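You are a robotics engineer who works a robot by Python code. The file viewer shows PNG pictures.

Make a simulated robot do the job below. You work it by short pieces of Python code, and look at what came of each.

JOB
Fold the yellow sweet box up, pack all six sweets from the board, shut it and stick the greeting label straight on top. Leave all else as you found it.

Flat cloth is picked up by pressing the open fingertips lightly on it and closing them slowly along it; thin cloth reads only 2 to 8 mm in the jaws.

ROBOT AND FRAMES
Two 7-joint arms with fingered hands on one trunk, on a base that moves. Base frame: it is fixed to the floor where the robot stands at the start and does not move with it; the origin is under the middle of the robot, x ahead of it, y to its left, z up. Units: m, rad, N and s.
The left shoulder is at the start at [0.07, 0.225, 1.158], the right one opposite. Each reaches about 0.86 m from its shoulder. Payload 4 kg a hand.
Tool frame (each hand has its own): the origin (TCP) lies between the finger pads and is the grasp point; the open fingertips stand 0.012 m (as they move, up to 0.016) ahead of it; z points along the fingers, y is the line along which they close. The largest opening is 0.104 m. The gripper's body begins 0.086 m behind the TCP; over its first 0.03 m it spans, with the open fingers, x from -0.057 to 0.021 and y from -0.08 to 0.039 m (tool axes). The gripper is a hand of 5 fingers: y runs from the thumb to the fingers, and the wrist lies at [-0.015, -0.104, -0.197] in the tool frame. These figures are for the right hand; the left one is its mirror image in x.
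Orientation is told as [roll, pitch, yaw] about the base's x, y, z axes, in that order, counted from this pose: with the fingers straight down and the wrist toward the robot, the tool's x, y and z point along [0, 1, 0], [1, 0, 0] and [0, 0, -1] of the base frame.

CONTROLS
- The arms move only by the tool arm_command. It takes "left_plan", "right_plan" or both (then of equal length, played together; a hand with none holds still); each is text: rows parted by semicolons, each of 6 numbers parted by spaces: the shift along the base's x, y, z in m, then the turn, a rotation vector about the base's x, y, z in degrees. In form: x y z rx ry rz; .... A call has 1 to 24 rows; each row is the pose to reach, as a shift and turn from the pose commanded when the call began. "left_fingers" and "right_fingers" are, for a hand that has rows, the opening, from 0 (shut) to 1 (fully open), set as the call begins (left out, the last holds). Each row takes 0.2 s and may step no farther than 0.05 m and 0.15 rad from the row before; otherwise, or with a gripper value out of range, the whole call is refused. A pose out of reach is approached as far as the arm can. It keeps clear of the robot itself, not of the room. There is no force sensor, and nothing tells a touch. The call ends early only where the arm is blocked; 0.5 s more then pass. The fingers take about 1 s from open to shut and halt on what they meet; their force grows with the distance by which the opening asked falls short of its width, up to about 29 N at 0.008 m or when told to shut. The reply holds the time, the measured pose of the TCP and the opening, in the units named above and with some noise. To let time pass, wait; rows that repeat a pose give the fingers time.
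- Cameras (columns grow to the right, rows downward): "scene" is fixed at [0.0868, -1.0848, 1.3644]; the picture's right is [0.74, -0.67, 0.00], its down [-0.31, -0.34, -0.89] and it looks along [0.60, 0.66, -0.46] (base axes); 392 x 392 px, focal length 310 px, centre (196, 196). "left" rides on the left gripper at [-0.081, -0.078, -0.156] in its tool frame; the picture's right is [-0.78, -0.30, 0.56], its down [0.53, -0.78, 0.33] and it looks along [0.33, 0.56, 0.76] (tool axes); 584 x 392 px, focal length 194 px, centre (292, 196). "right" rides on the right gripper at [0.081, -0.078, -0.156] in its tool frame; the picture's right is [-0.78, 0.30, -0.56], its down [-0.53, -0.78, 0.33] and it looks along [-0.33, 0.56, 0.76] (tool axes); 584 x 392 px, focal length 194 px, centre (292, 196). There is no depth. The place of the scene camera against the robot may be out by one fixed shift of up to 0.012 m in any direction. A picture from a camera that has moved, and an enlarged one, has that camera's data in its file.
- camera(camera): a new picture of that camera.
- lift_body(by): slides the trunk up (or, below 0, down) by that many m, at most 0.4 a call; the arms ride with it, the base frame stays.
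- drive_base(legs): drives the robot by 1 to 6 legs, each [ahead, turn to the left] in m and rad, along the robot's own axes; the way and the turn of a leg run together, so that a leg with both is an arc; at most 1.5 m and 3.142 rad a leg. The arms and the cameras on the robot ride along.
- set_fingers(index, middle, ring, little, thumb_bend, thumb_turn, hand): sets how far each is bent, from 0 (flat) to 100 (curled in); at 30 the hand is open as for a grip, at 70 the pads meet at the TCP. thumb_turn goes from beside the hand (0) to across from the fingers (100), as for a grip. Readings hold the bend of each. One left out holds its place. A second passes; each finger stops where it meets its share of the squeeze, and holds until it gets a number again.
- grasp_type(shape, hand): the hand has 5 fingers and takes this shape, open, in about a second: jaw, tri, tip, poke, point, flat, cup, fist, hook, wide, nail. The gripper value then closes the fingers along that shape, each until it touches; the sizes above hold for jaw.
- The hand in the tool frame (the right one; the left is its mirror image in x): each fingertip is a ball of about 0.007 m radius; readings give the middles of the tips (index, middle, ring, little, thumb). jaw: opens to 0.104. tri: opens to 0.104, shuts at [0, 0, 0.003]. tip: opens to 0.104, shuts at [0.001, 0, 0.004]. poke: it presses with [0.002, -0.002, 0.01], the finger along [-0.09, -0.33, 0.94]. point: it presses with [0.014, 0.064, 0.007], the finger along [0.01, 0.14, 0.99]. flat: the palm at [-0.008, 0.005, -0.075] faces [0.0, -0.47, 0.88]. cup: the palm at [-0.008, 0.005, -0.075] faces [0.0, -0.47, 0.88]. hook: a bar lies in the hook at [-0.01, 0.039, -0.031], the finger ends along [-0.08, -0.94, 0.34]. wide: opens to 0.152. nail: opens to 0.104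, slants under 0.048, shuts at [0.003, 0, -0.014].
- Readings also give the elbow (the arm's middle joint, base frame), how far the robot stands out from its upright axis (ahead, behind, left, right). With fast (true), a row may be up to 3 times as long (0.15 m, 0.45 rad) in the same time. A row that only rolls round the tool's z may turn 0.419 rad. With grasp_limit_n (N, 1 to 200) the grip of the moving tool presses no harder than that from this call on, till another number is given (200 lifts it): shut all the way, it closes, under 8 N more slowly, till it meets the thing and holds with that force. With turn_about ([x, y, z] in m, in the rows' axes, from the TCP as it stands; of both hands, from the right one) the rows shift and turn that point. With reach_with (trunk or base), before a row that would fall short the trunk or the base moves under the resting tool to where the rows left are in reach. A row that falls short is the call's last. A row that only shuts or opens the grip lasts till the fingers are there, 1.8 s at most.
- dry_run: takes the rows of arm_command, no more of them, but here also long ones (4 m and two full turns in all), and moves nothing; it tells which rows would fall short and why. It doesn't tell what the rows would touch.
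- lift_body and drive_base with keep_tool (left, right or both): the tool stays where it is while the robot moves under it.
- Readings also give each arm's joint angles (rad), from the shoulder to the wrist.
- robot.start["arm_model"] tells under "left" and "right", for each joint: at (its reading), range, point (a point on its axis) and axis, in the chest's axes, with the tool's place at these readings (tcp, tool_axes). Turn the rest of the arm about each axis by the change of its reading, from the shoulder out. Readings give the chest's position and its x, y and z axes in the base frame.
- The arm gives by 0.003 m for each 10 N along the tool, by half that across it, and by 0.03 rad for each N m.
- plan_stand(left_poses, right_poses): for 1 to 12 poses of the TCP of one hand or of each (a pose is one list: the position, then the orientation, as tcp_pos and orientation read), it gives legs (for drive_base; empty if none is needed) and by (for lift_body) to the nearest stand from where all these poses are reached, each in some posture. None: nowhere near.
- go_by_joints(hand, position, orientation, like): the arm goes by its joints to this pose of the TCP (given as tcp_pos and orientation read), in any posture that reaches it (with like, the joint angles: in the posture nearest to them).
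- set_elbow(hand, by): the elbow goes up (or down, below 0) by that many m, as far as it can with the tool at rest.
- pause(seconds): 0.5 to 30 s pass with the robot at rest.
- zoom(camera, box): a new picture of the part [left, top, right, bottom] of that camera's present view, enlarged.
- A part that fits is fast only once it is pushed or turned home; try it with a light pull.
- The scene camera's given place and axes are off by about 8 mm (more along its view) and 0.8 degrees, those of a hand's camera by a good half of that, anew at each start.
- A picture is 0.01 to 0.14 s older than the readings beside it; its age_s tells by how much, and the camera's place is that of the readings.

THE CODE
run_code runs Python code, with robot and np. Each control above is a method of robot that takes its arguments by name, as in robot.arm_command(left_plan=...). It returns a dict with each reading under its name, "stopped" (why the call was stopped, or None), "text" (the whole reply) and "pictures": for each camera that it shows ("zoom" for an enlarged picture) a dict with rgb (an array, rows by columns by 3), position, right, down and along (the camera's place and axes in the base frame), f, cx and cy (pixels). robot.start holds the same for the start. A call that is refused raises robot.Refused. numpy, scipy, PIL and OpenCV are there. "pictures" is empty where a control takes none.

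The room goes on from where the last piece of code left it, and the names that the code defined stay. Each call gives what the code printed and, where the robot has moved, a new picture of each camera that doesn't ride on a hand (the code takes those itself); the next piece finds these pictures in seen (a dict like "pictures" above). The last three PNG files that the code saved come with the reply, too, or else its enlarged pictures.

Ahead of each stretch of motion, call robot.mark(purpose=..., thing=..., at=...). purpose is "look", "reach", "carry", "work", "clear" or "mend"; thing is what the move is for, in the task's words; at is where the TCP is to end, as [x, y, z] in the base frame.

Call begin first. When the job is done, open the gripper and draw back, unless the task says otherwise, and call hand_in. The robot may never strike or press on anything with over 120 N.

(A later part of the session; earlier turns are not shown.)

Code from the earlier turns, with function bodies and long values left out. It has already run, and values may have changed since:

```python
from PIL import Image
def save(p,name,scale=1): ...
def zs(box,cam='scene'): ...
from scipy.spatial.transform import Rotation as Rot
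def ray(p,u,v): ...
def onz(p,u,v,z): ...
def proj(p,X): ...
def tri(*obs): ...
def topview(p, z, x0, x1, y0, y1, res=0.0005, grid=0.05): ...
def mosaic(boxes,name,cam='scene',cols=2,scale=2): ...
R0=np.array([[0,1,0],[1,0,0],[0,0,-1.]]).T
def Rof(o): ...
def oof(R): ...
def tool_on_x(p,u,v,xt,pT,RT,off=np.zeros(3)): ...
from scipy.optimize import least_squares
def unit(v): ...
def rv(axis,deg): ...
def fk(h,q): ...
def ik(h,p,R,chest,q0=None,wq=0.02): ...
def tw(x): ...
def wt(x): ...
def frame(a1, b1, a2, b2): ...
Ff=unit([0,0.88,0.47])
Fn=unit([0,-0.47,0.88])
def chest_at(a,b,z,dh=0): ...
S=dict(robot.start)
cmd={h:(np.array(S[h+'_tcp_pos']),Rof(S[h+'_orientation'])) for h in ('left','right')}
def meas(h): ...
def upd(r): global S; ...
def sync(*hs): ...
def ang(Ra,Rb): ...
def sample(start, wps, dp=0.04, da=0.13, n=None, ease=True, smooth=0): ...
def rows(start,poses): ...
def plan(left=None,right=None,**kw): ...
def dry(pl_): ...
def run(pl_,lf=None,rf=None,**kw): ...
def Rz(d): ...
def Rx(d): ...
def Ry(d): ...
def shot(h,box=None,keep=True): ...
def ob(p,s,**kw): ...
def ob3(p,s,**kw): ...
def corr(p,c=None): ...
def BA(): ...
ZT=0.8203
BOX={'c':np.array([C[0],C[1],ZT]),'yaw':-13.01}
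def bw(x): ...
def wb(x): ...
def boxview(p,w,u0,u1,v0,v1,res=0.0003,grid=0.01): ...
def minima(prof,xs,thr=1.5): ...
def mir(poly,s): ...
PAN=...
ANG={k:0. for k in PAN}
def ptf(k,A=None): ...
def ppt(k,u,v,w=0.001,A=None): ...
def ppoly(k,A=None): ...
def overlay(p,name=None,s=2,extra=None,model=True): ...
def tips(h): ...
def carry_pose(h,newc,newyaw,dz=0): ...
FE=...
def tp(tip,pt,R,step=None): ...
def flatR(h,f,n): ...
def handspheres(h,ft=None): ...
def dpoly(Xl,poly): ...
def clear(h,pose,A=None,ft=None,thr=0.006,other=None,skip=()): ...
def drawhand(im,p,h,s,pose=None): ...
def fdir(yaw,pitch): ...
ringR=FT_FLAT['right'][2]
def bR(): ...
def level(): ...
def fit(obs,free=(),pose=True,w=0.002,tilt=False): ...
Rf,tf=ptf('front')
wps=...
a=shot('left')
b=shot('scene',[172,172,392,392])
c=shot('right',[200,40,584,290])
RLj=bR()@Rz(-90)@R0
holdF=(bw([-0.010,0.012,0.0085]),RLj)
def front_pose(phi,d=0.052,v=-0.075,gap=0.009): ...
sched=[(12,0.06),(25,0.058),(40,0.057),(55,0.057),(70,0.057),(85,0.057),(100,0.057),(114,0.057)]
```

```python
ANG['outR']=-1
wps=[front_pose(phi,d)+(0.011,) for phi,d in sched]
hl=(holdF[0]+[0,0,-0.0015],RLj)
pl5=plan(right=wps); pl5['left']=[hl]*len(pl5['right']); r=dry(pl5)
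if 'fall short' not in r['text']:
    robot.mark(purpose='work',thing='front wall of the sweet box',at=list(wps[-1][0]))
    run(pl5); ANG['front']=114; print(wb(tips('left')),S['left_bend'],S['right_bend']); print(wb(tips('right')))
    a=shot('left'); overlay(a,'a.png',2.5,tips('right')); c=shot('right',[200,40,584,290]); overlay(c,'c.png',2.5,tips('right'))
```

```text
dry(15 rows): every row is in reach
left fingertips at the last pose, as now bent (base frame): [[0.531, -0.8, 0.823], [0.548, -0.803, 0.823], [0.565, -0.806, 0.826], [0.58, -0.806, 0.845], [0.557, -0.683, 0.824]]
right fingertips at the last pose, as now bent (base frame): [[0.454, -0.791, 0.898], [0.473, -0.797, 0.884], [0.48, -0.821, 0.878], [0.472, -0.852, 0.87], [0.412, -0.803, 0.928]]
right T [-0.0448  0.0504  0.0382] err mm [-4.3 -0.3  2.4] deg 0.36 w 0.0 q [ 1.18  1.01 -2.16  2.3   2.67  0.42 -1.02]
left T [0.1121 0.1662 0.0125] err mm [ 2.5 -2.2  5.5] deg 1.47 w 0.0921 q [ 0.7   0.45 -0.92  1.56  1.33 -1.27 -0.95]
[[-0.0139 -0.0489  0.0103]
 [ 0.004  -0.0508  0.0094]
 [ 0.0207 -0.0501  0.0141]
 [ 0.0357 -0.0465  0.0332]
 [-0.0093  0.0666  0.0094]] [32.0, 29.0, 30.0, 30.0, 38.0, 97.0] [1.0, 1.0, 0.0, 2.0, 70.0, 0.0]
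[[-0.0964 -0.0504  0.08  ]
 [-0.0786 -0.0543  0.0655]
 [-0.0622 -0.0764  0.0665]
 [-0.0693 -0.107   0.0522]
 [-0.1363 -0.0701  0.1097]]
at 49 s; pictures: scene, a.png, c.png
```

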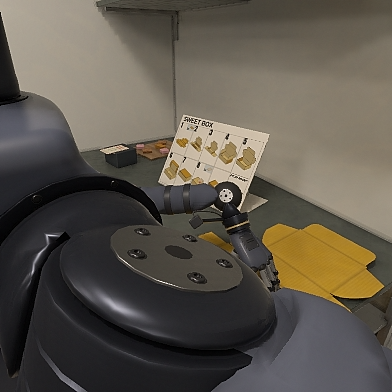

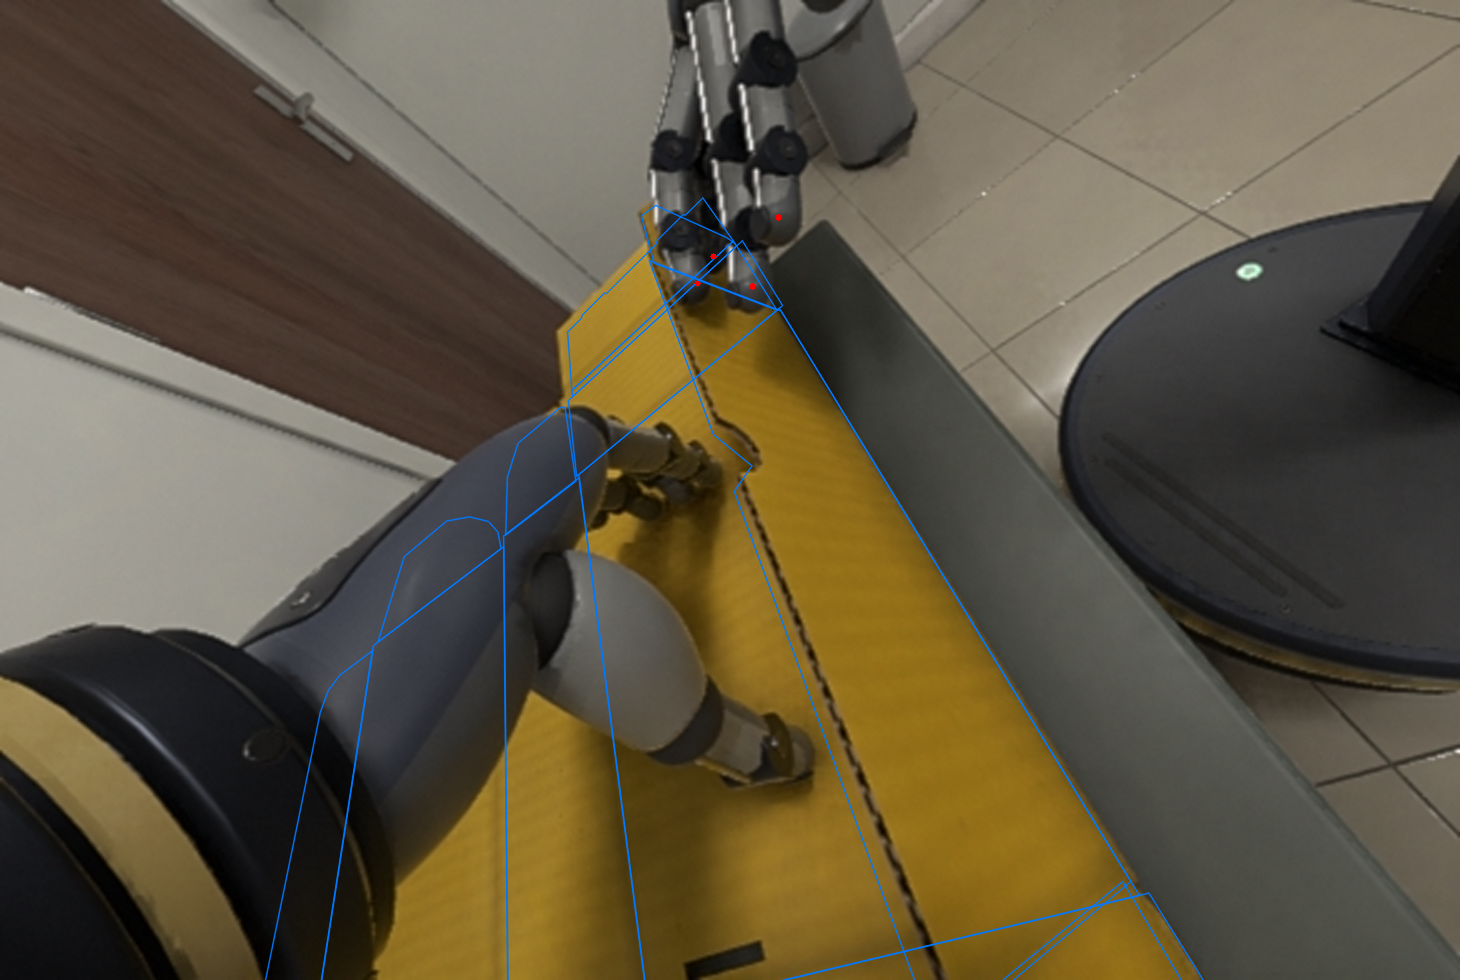

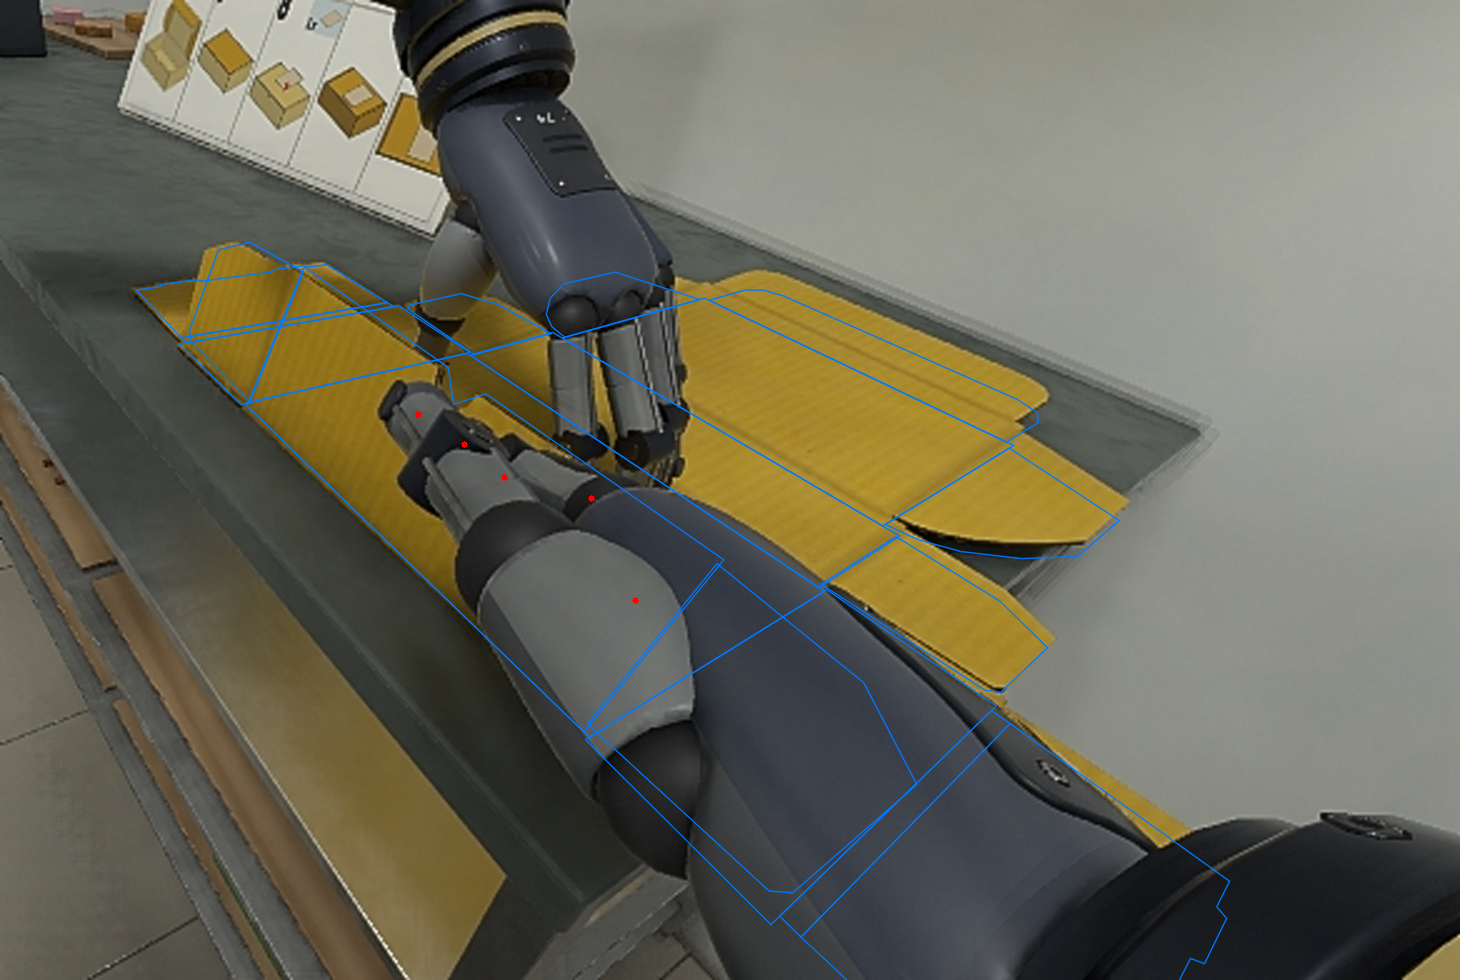

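```python
wps=[front_pose(phi,d)+(0.015,) for phi,d in [(95,0.054),(72,0.054)]]
robot.mark(purpose='clear',thing='front wall of the sweet box',at=list(wps[-1][0]))
run(plan(right=wps)); ANG['front']=90; print(wb(tips('right')))
a=shot('left'); overlay(a,'a.png',2.5,tips('right')); c=shot('right',[200,40,584,290]); overlay(c,'c.png',2.5,tips('right'))
```

```text
right T [-0.0737  0.0495  0.0049] err mm [-1.9 -0.9  1.7] deg 0.33 w 0.0 q [ 0.87  0.99 -2.1   2.27  2.22  0.65 -1.04]
[[-0.1386 -0.0526  0.0623]
 [-0.1173 -0.0555  0.054 ]
 [-0.1038 -0.0756  0.0511]
 [-0.1044 -0.109   0.0433]
 [-0.1844 -0.0714  0.0818]]
at 55 s; pictures: scene, a.png, c.png
```

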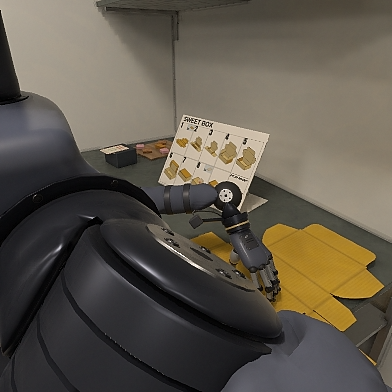

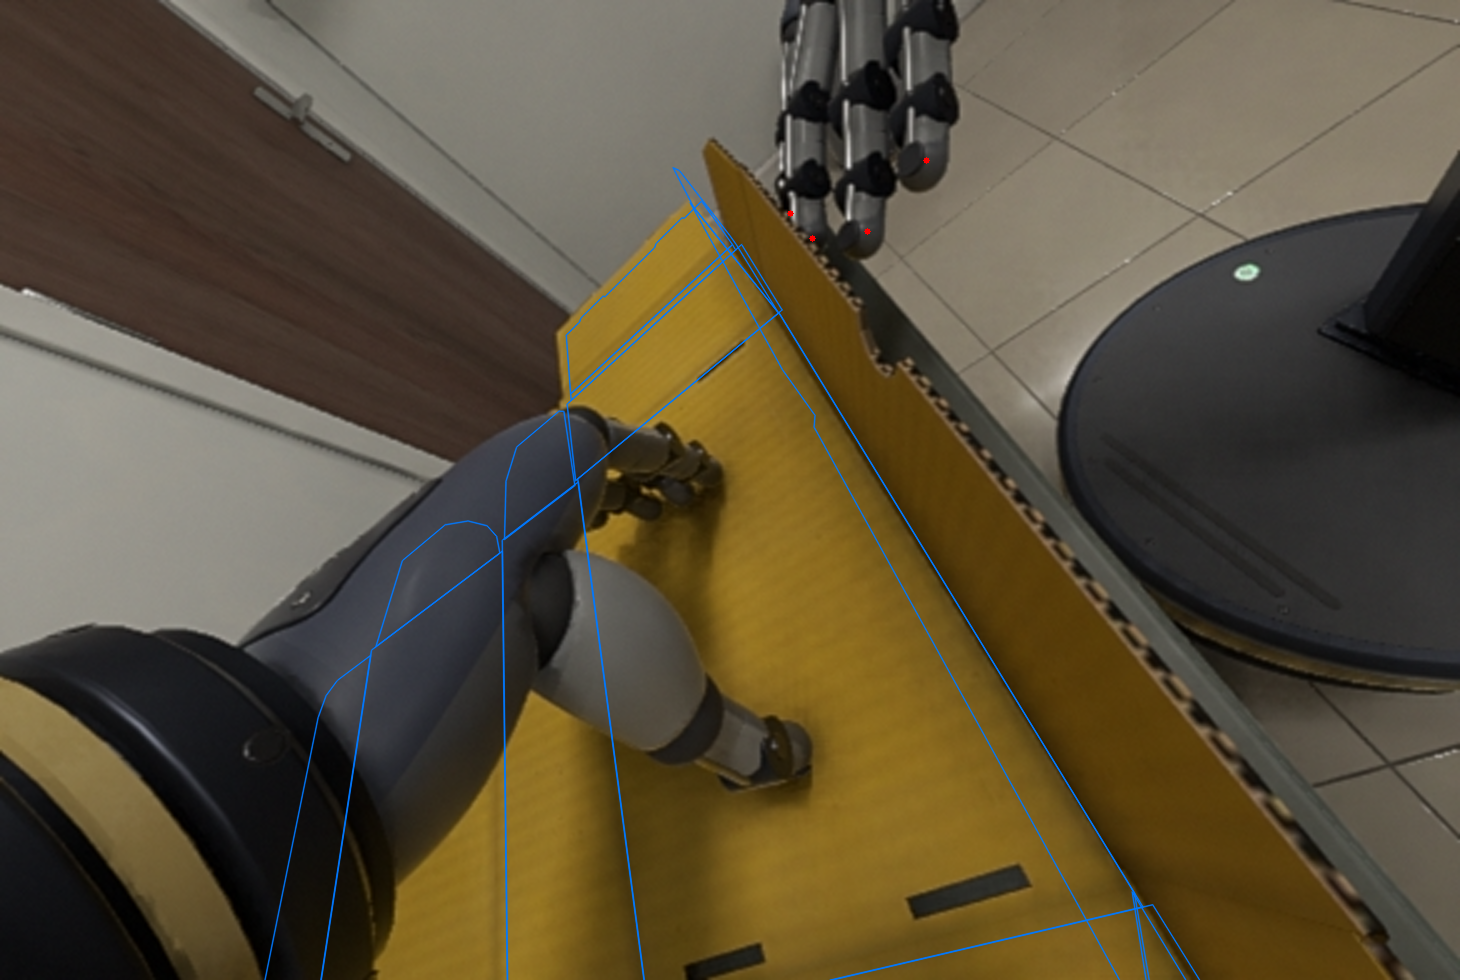

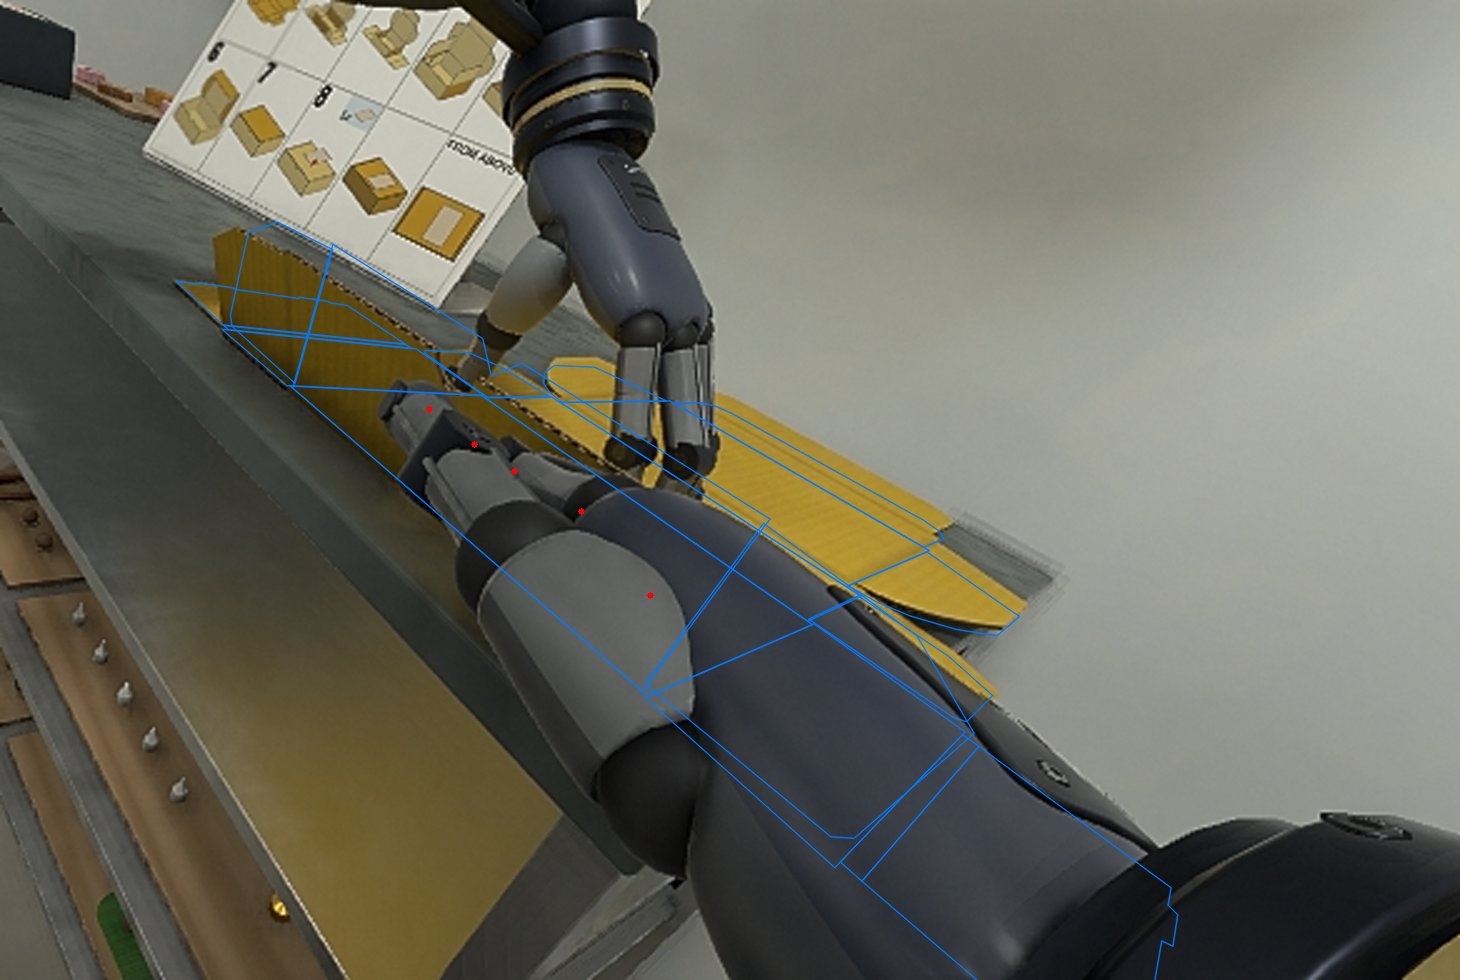

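```python
w1=front_pose(42,0.056)
robot.mark(purpose='clear',thing='front wall of the sweet box',at=list(w1[0]))
run(plan(right=[w1+(0.015,)])); ANG['front']=70; print(wb(tips('right')))
a=shot('left'); overlay(a,'a.png',2.5,tips('right')); c=shot('right',[200,40,584,290]); overlay(c,'c.png',2.5,tips('right'))
```

```text
right T [-0.0844  0.0503 -0.0296] err mm [-0.5 -0.   1.3] deg 0.17 w 0.0 q [ 0.71  0.92 -2.1   2.15  1.94  0.79 -1.03]
[[-0.1611 -0.0513  0.0369]
 [-0.1386 -0.0542  0.0329]
 [-0.1238 -0.0753  0.0329]
 [-0.1225 -0.1073  0.0239]
 [-0.2098 -0.0701  0.0476]]
at 60 s; pictures: scene, a.png, c.png
```

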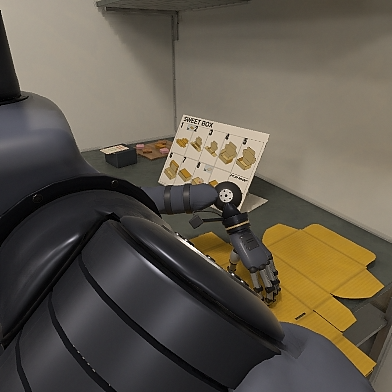

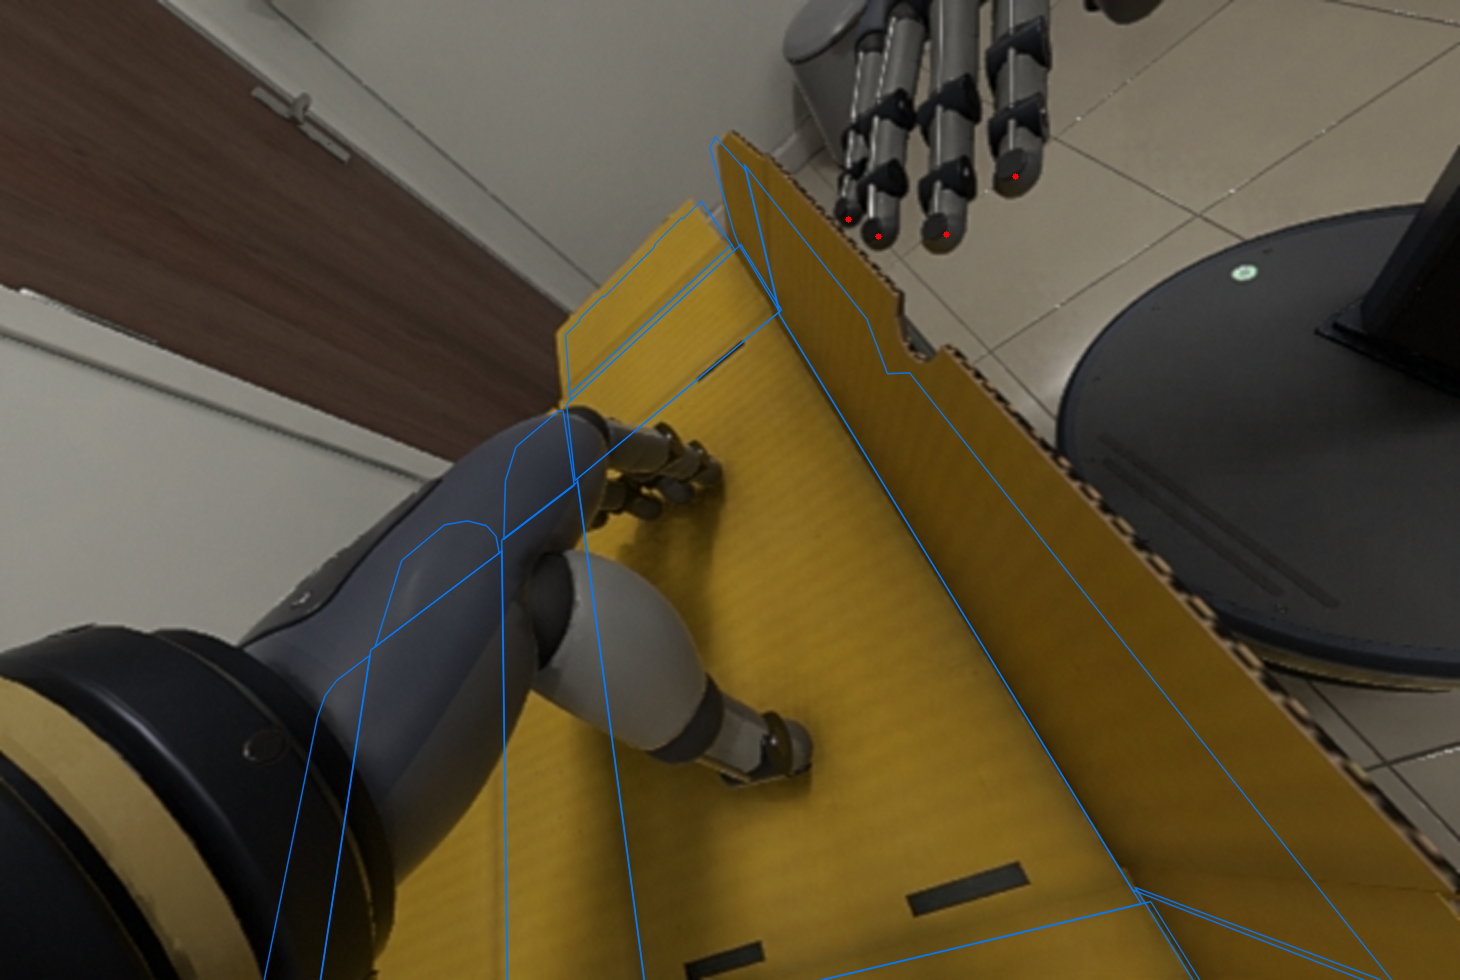

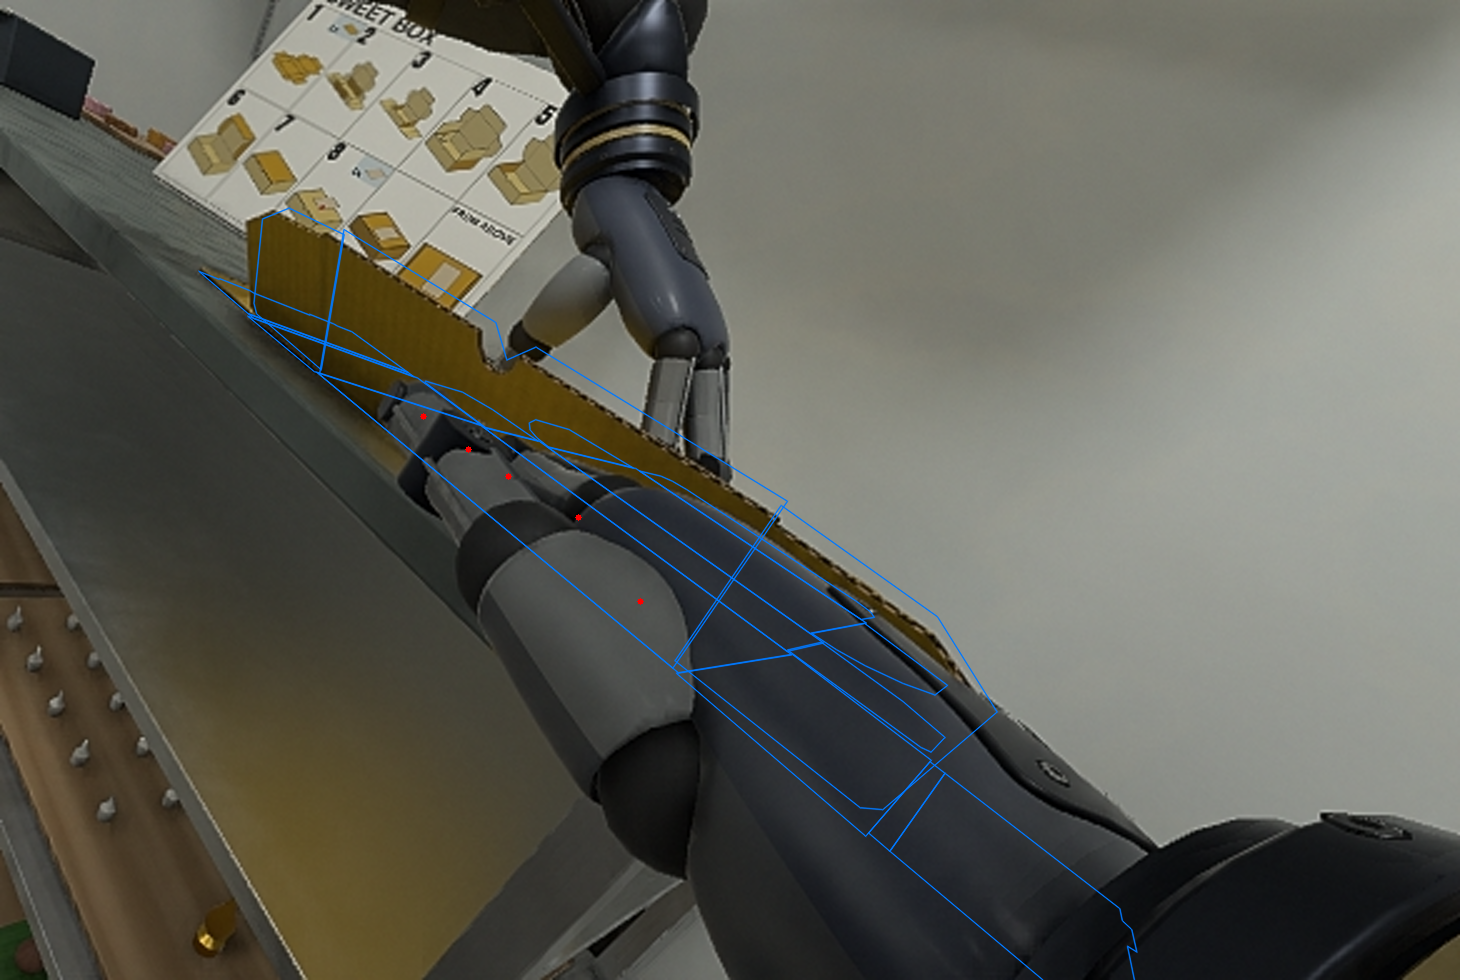

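```python
ANG.update(front=61,back=4.5)
def touch(h,tip,R,k,u,v,A,side=-1,pen=0.0,ft=None,panels=None):
    # pose with 'tip' over flat point (u,v) of panel k, hand just touching the panel from its outer (side=-1) or inner face
    Rp,t=ptf(k,A); n=bR()@Rp[:,2]*side; pt=bw(Rp@np.array([u,v,0.001])+t)+n*0.03
    N,X,r=handspheres(h,ft); p=pt-R@tip
    for it in range(12):
        Xb=wb(p+X@R.T); d=1
        for kk in (panels or [k]):
            R2,t2=ptf(kk,A); d=min(d,(dpoly((Xb-t2)@R2,PAN[kk][3])-r).min())
        p=p-n*d
        if abs(d)<2e-4: break
    return (p-n*pen,R)
def lin(x,xs,ys): return float(np.interp(x,xs,ys))
holdF2=(bw([0.036,0.035,0.0075]),RLj)
ch=(np.array(S['chest position']),np.array(S['chest axes']).T); q=S['right_joint angles']
midR=np.array(S['right_fingertips'][1])
def front2(phi,d=0.052):
    R=bR()@frame(Ff,fdir(lin(phi,[60,160],[46,42]),lin(phi,[45,110,160],[2,-32,-52])),Fn,[0,0,-1])@rv(Ff,lin(phi,[45,110,160],[15,12,5]))
    return touch('right',midR,R,'front',-0.076-d,-0.062,dict(ANG,front=phi),panels=['front','earFR'])
print(np.degrees(ang(cmd['right'][1],front2(60)[1])))
for phi in [60,80,100,120,140,158]:
    A_=dict(ANG,front=phi); ps=front2(phi); q,e,ea,pts=ik('right',*ps,ch,q)
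    Rp,t=ptf('front',A_); tt=(wb(ps[0]+np.array(S['right_fingertips'])@ps[1].T)-t)@Rp
    print(phi,clear('right',ps,A_,other=holdF2,thr=0.01),'|',clear('left',holdF2,A_,skip=('base',),thr=0.012),np.round(q,2),round(e,3),'tips d,gap',np.round([-(tt[:4,0]+0.076)*1000,-tt[:4,2]*1000]).tolist())
```

```text
11.078863463990368
60 ring-front 0, lit-earFR 6 | ring-back 5, mid-TABLE -4 [ 0.81  0.91 -2.12  2.29  2.32  0.89 -1.22] 0.0 tips d,gap [[68.0, 52.0, 46.0, 43.0], [33.0, 18.0, 8.0, 13.0]]
80 ring-front -0, lit-earFR 4 | ring-back 5, mid-TABLE -4 [ 1.03  0.89 -2.15  2.43  2.78  0.98 -1.41] 0.0 tips d,gap [[63.0, 52.0, 52.0, 52.0], [39.0, 20.0, 7.0, 12.0]]
100 ring-front 0, lit-earFR 5 | ring-back 5, mid-TABLE -4 [ 1.5   0.68 -2.55  2.47  2.84  1.01 -1.04] 0.009 tips d,gap [[58.0, 52.0, 58.0, 61.0], [40.0, 19.0, 8.0, 12.0]]
120 ring-front -0, lit-earFR 7 | ring-back 5, mid-TABLE -4 [ 1.55  0.75 -2.55  2.44  2.84  0.89 -1.04] 0.02 tips d,gap [[51.0, 52.0, 63.0, 69.0], [37.0, 16.0, 7.0, 15.0]]
140 ring-front 0 | ring-back 5, mid-TABLE -4 [ 1.6   0.76 -2.55  2.35  2.84  0.71 -1.01] 0.027 tips d,gap [[45.0, 52.0, 67.0, 74.0], [30.0, 11.0, 8.0, 19.0]]
158 mid-front 0 | ring-back 5, mid-TABLE -4 [ 1.76  0.47 -2.26  2.17  1.09 -0.85  1.34] 0.0 tips d,gap [[40.0, 52.0, 69.0, 74.0], [23.0, 8.0, 10.0, 25.0]]
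at 60 s; pictures: none, as the robot has not moved
```

```python
ringR=np.array(S['right_fingertips'][2])
def front2(phi,d=0.053,yaw=50):
    R=bR()@Ry(lin(phi,[42,90,158],[15,36,88]))@frame(Ff,fdir(lin(phi,[42,100,158],[54,yaw,yaw-6]),12),Fn,[0,0,-1])
    return touch('right',ringR,R,'front',-0.076-d,-0.078,dict(ANG,front=phi),panels=['front','earFR'])
q=S['right_joint angles']
for phi in [60,80,100,120,140,158]:
    A_=dict(ANG,front=phi); ps=front2(phi); q,e,ea,pts=ik('right',*ps,ch,q)
    Rp,t=ptf('front',A_); tt=(wb(ps[0]+np.array(S['right_fingertips'])@ps[1].T)-t)@Rp
    print(phi,clear('right',ps,A_,other=holdF2,thr=0.01),np.round(q,2),round(e,3),'tips d,gap',np.round([-(tt[:4,0]+0.076)*1000,-tt[:4,2]*1000]).tolist())
wps=[front2(p)+(0.013,) for p in [60,80,100,120,140,158]]
dry(plan(right=wps))
```

```text
60 ring-front -0, lit-earFR 6 [ 0.81  0.96 -2.1   2.25  2.16  0.72 -1.06] 0.0 tips d,gap [[79.0, 62.0, 53.0, 46.0], [34.0, 19.0, 7.0, 12.0]]
80 ring-front 0, lit-earFR 5 [ 0.97  0.98 -2.13  2.32  2.44  0.66 -1.09] 0.0 tips d,gap [[73.0, 59.0, 53.0, 45.0], [38.0, 20.0, 8.0, 12.0]]
100 ring-front -0, lit-earFR 4 [ 1.21  0.98 -2.2   2.36  2.8   0.54 -1.08] 0.0 tips d,gap [[68.0, 57.0, 53.0, 45.0], [40.0, 20.0, 7.0, 11.0]]
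120 ring-front -0, lit-earFR 5 [ 1.69  0.77 -2.54  2.31  2.84  0.36 -0.54] 0.0 tips d,gap [[65.0, 55.0, 53.0, 46.0], [40.0, 20.0, 7.0, 11.0]]
140 ring-front 0, lit-earFR 5 [ 1.8   0.71 -2.55  2.15  2.84 -0.   -0.21] 0.002 tips d,gap [[61.0, 54.0, 53.0, 46.0], [40.0, 19.0, 8.0, 12.0]]
158 ring-front 0, lit-earFR 6 [ 1.81  0.66 -2.5   1.97  2.84 -0.32  0.02] 0.0 tips d,gap [[59.0, 53.0, 53.0, 46.0], [40.0, 19.0, 8.0, 12.0]]
dry(14 rows): every row is in reach
right fingertips at the last pose, as now bent (base frame): [[0.51, -0.797, 0.883], [0.512, -0.804, 0.86], [0.511, -0.828, 0.852], [0.498, -0.859, 0.853], [0.503, -0.806, 0.935]]
at 62 s; pictures: scene
```

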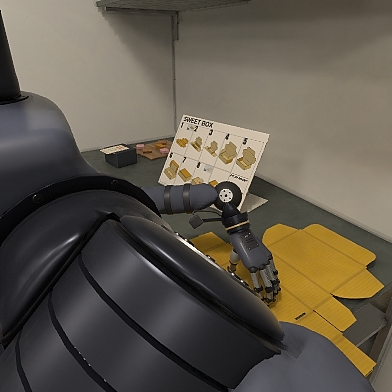

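```python
pc=cmd['left']
holdF2=(bw([0.036,0.035,0.0075]),RLj)
robot.mark(purpose='work',thing='front wall of the sweet box',at=list(holdF2[0]))
run(plan(left=[(pc[0]+[0,0,0.016],RLj,0.01),(holdF2[0]+[0,0,0.014],RLj,0.025),holdF2+(0.006,)]),lf=1.0)
print(wb(tips('left')))
wps=[front2(p,0.05,42)+(0.013,) for p in [60,80,100,120,140,152,163]]
for p,w_ in zip([60,80,100,120,140,152,163],wps): print(p,clear('right',w_[:2],dict(ANG,front=p),other=meas('left'),thr=0.008))
pl6=plan(right=wps); r=dry(pl6)
if 'fall short' not in r['text']:
    robot.mark(purpose='work',thing='front wall of the sweet box',at=list(wps[-1][0]))
    run(pl6); ANG['front']=158; print(wb(tips('right')))
    a=shot('left'); overlay(a,'a.png',2.5,tips('right')); c=shot('right'); overlay(c,'c.png',2.5,tips('right'))
```

```text
left T [0.1561 0.1889 0.0117] err mm [ 0.8 -2.9  4.2] deg 1.13 w 0.0975 q [ 0.78  0.4  -0.89  1.35  1.39 -1.31 -1.1 ]
[[ 0.0299 -0.0266  0.0093]
 [ 0.0473 -0.0271  0.0096]
 [ 0.0646 -0.028   0.013 ]
 [ 0.0797 -0.0246  0.032 ]
 [ 0.0368  0.0922  0.0086]]
60 ring-front 0, lit-earFR 5
80 ring-front -0, lit-earFR 5
100 ring-front -0, lit-earFR 6
120 ring-front 0, lit-earFR 7
140 ring-front 0, lit-earFR 7
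152 ring-front -0, lit-earFR 8
163 ring-front 0, lit-earFR 8
dry(14 rows): right hand would fall short: row 8, 9, 10, 11, 12, 13, 14 (row 8: joint 3, 5 at its end (1 is at the shoulder); short by 0.007 m and 0.052 rad; another posture of the arm reaches the last pose; with reach_with the robot looks for a place from which the rows are in reach)
right fingertips at the last pose, as now bent (base frame): [[0.511, -0.793, 0.872], [0.512, -0.803, 0.85], [0.511, -0.828, 0.845], [0.498, -0.858, 0.851], [0.505, -0.794, 0.924]]
at 65 s; pictures: scene
```

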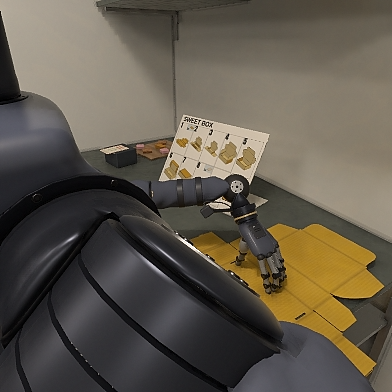

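```python
for yw in (47,50,53):
    wps=[front2(p,0.05,yw)+(0.013,) for p in [60,80,100,120,140,152,163]]
    pl6=plan(right=wps); r=dry(pl6)
    if 'fall short' not in r['text']: break
if 'fall short' not in r['text']:
    robot.mark(purpose='work',thing='front wall of the sweet box',at=list(wps[-1][0]))
    run(pl6); ANG['front']=158; print(wb(tips('right')))
    a=shot('left'); overlay(a,'a.png',2.5,tips('right')); c=shot('right'); overlay(c,'c.png',2.5,tips('right'))
```

```text
dry(14 rows): right hand would fall short: row 10, 11, 12, 13 (row 10: joint 3, 5 at its end (1 is at the shoulder); short by 0.014 m and 0.122 rad; another posture of the arm reaches the last pose; with reach_with the robot looks for a place from which the rows are in reach)
right fingertips at the last pose, as now bent (base frame): [[0.51, -0.795, 0.875], [0.512, -0.804, 0.852], [0.511, -0.828, 0.845], [0.498, -0.858, 0.848], [0.504, -0.801, 0.927]]
dry(14 rows): every row is in reach
right fingertips at the last pose, as now bent (base frame): [[0.51, -0.797, 0.876], [0.511, -0.804, 0.853], [0.511, -0.828, 0.845], [0.498, -0.859, 0.846], [0.503, -0.806, 0.928]]
right T [0.001  0.0582 0.0939] err mm [-5.8 -1.7  8.3] deg 1.75 w 0.0 q [ 1.83  0.66 -2.52  2.    2.88 -0.28 -0.03]
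[[-0.0418 -0.0495  0.0652]
 [-0.0396 -0.0556  0.043 ]
 [-0.0432 -0.0744  0.038 ]
 [-0.0456 -0.1117  0.0365]
 [-0.0475 -0.0598  0.1171]]
at 71 s; pictures: scene, a.png, c.png
```

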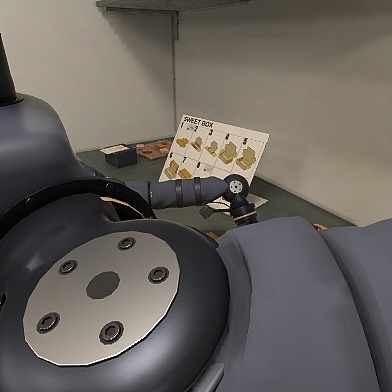

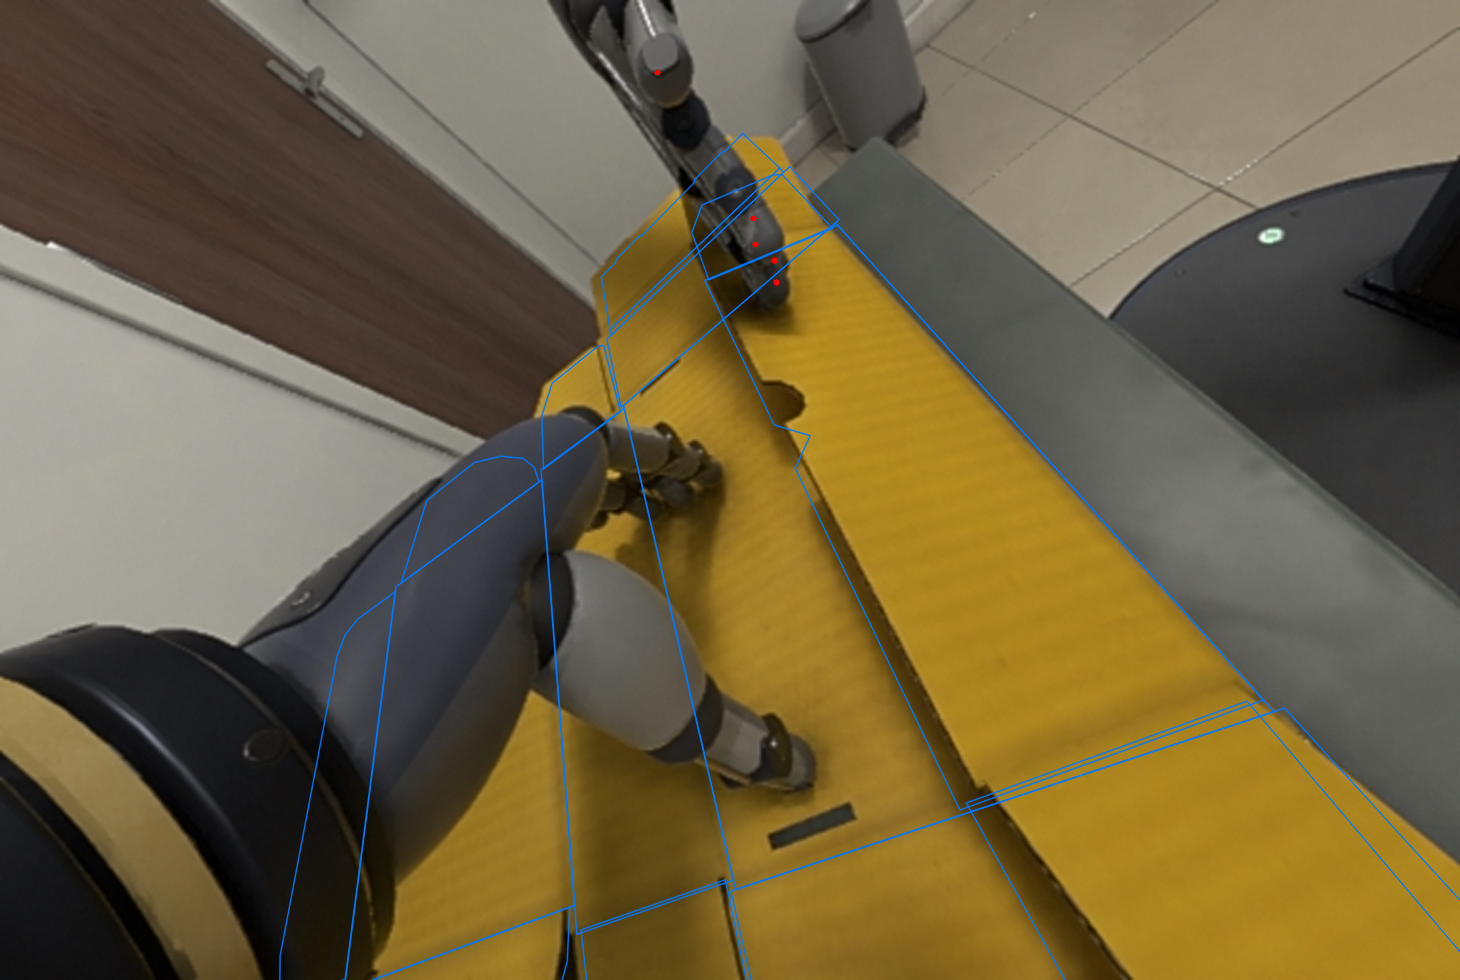

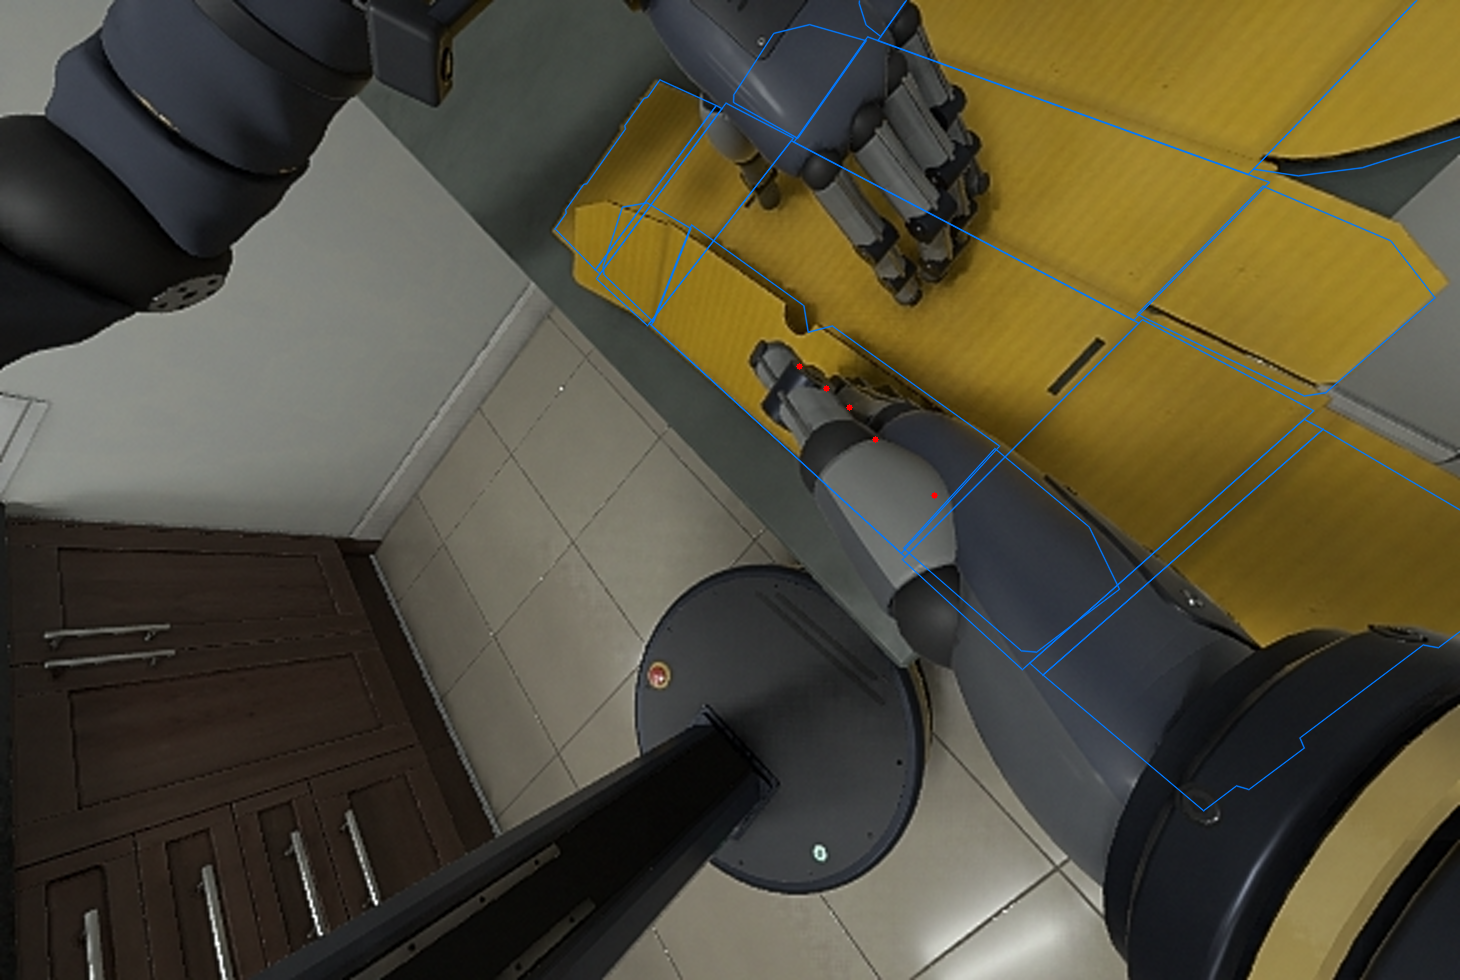

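```python
fit([(a,2.5,dict(notch=(803,403),frontL=(983,786),slotLb=(812,826),cutBL=(723,880))),(c,2.5,dict(earFL=(575,208),earFLc=(610,201),notch=(795,332),slotRb=(1076,367),inLf=(553,230),inLb=(657,80),cutBR=(1148,308)))],free=['front'])
p,R=cmd['right']; n=bR()@np.array([0.35,0,-0.94])
w1=(p+n*0.011,R,0.006)
back=[front2(ph,0.05,50)+(0.015,) for ph in (150,130,105,80,66)]
pl7=plan(right=[w1]); robot.mark(purpose='work',thing='front wall of the sweet box',at=list(w1[0])); run(pl7)
a=shot('left'); 
pl8=plan(right=back); r=dry(pl8)
if 'fall short' not in r['text']:
    robot.mark(purpose='clear',thing='front wall of the sweet box',at=list(back[-1][0])); run(pl8)
    overlay(a,'c.png',2.5); ANG['front']=85
    a2=shot('left'); overlay(a2,'a.png',2.5,tips('right')); c2=shot('right'); overlay(c2,'b.png',2.5,tips('right'))
```

```text
box in table [0.1225 0.1544 0.    ] yaw rel 1.67 tilt [0. 0. 0.] {'front': 135.6} res mm [('notch', 5.0), ('frontL', 2.1), ('slotLb', 1.6), ('cutBL', 0.9), ('earFL', 16.9), ('earFLc', 5.3), ('notch', 3.2), ('slotRb', 0.9), ('inLf', 1.7), ('inLb', 1.0), ('cutBR', 0.7)]
right T [0.0004 0.0591 0.0903] err mm [-10.2  -1.   15. ] deg 3.38 w 0.0 q [ 1.79  0.68 -2.48  1.99  2.79 -0.27  0.02]
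dry(10 rows): every row is in reach
right fingertips at the last pose, as now bent (base frame): [[0.419, -0.791, 0.88], [0.441, -0.799, 0.875], [0.443, -0.819, 0.866], [0.443, -0.857, 0.864], [0.369, -0.802, 0.898]]
right T [-0.0637  0.0436  0.003 ] err mm [-0.8 -0.6  2.8] deg 0.38 w 0.0 q [ 1.11  0.9  -2.37  2.26  2.18  0.77 -0.89]
at 78 s; pictures: scene, c.png, a.png, b.png
```

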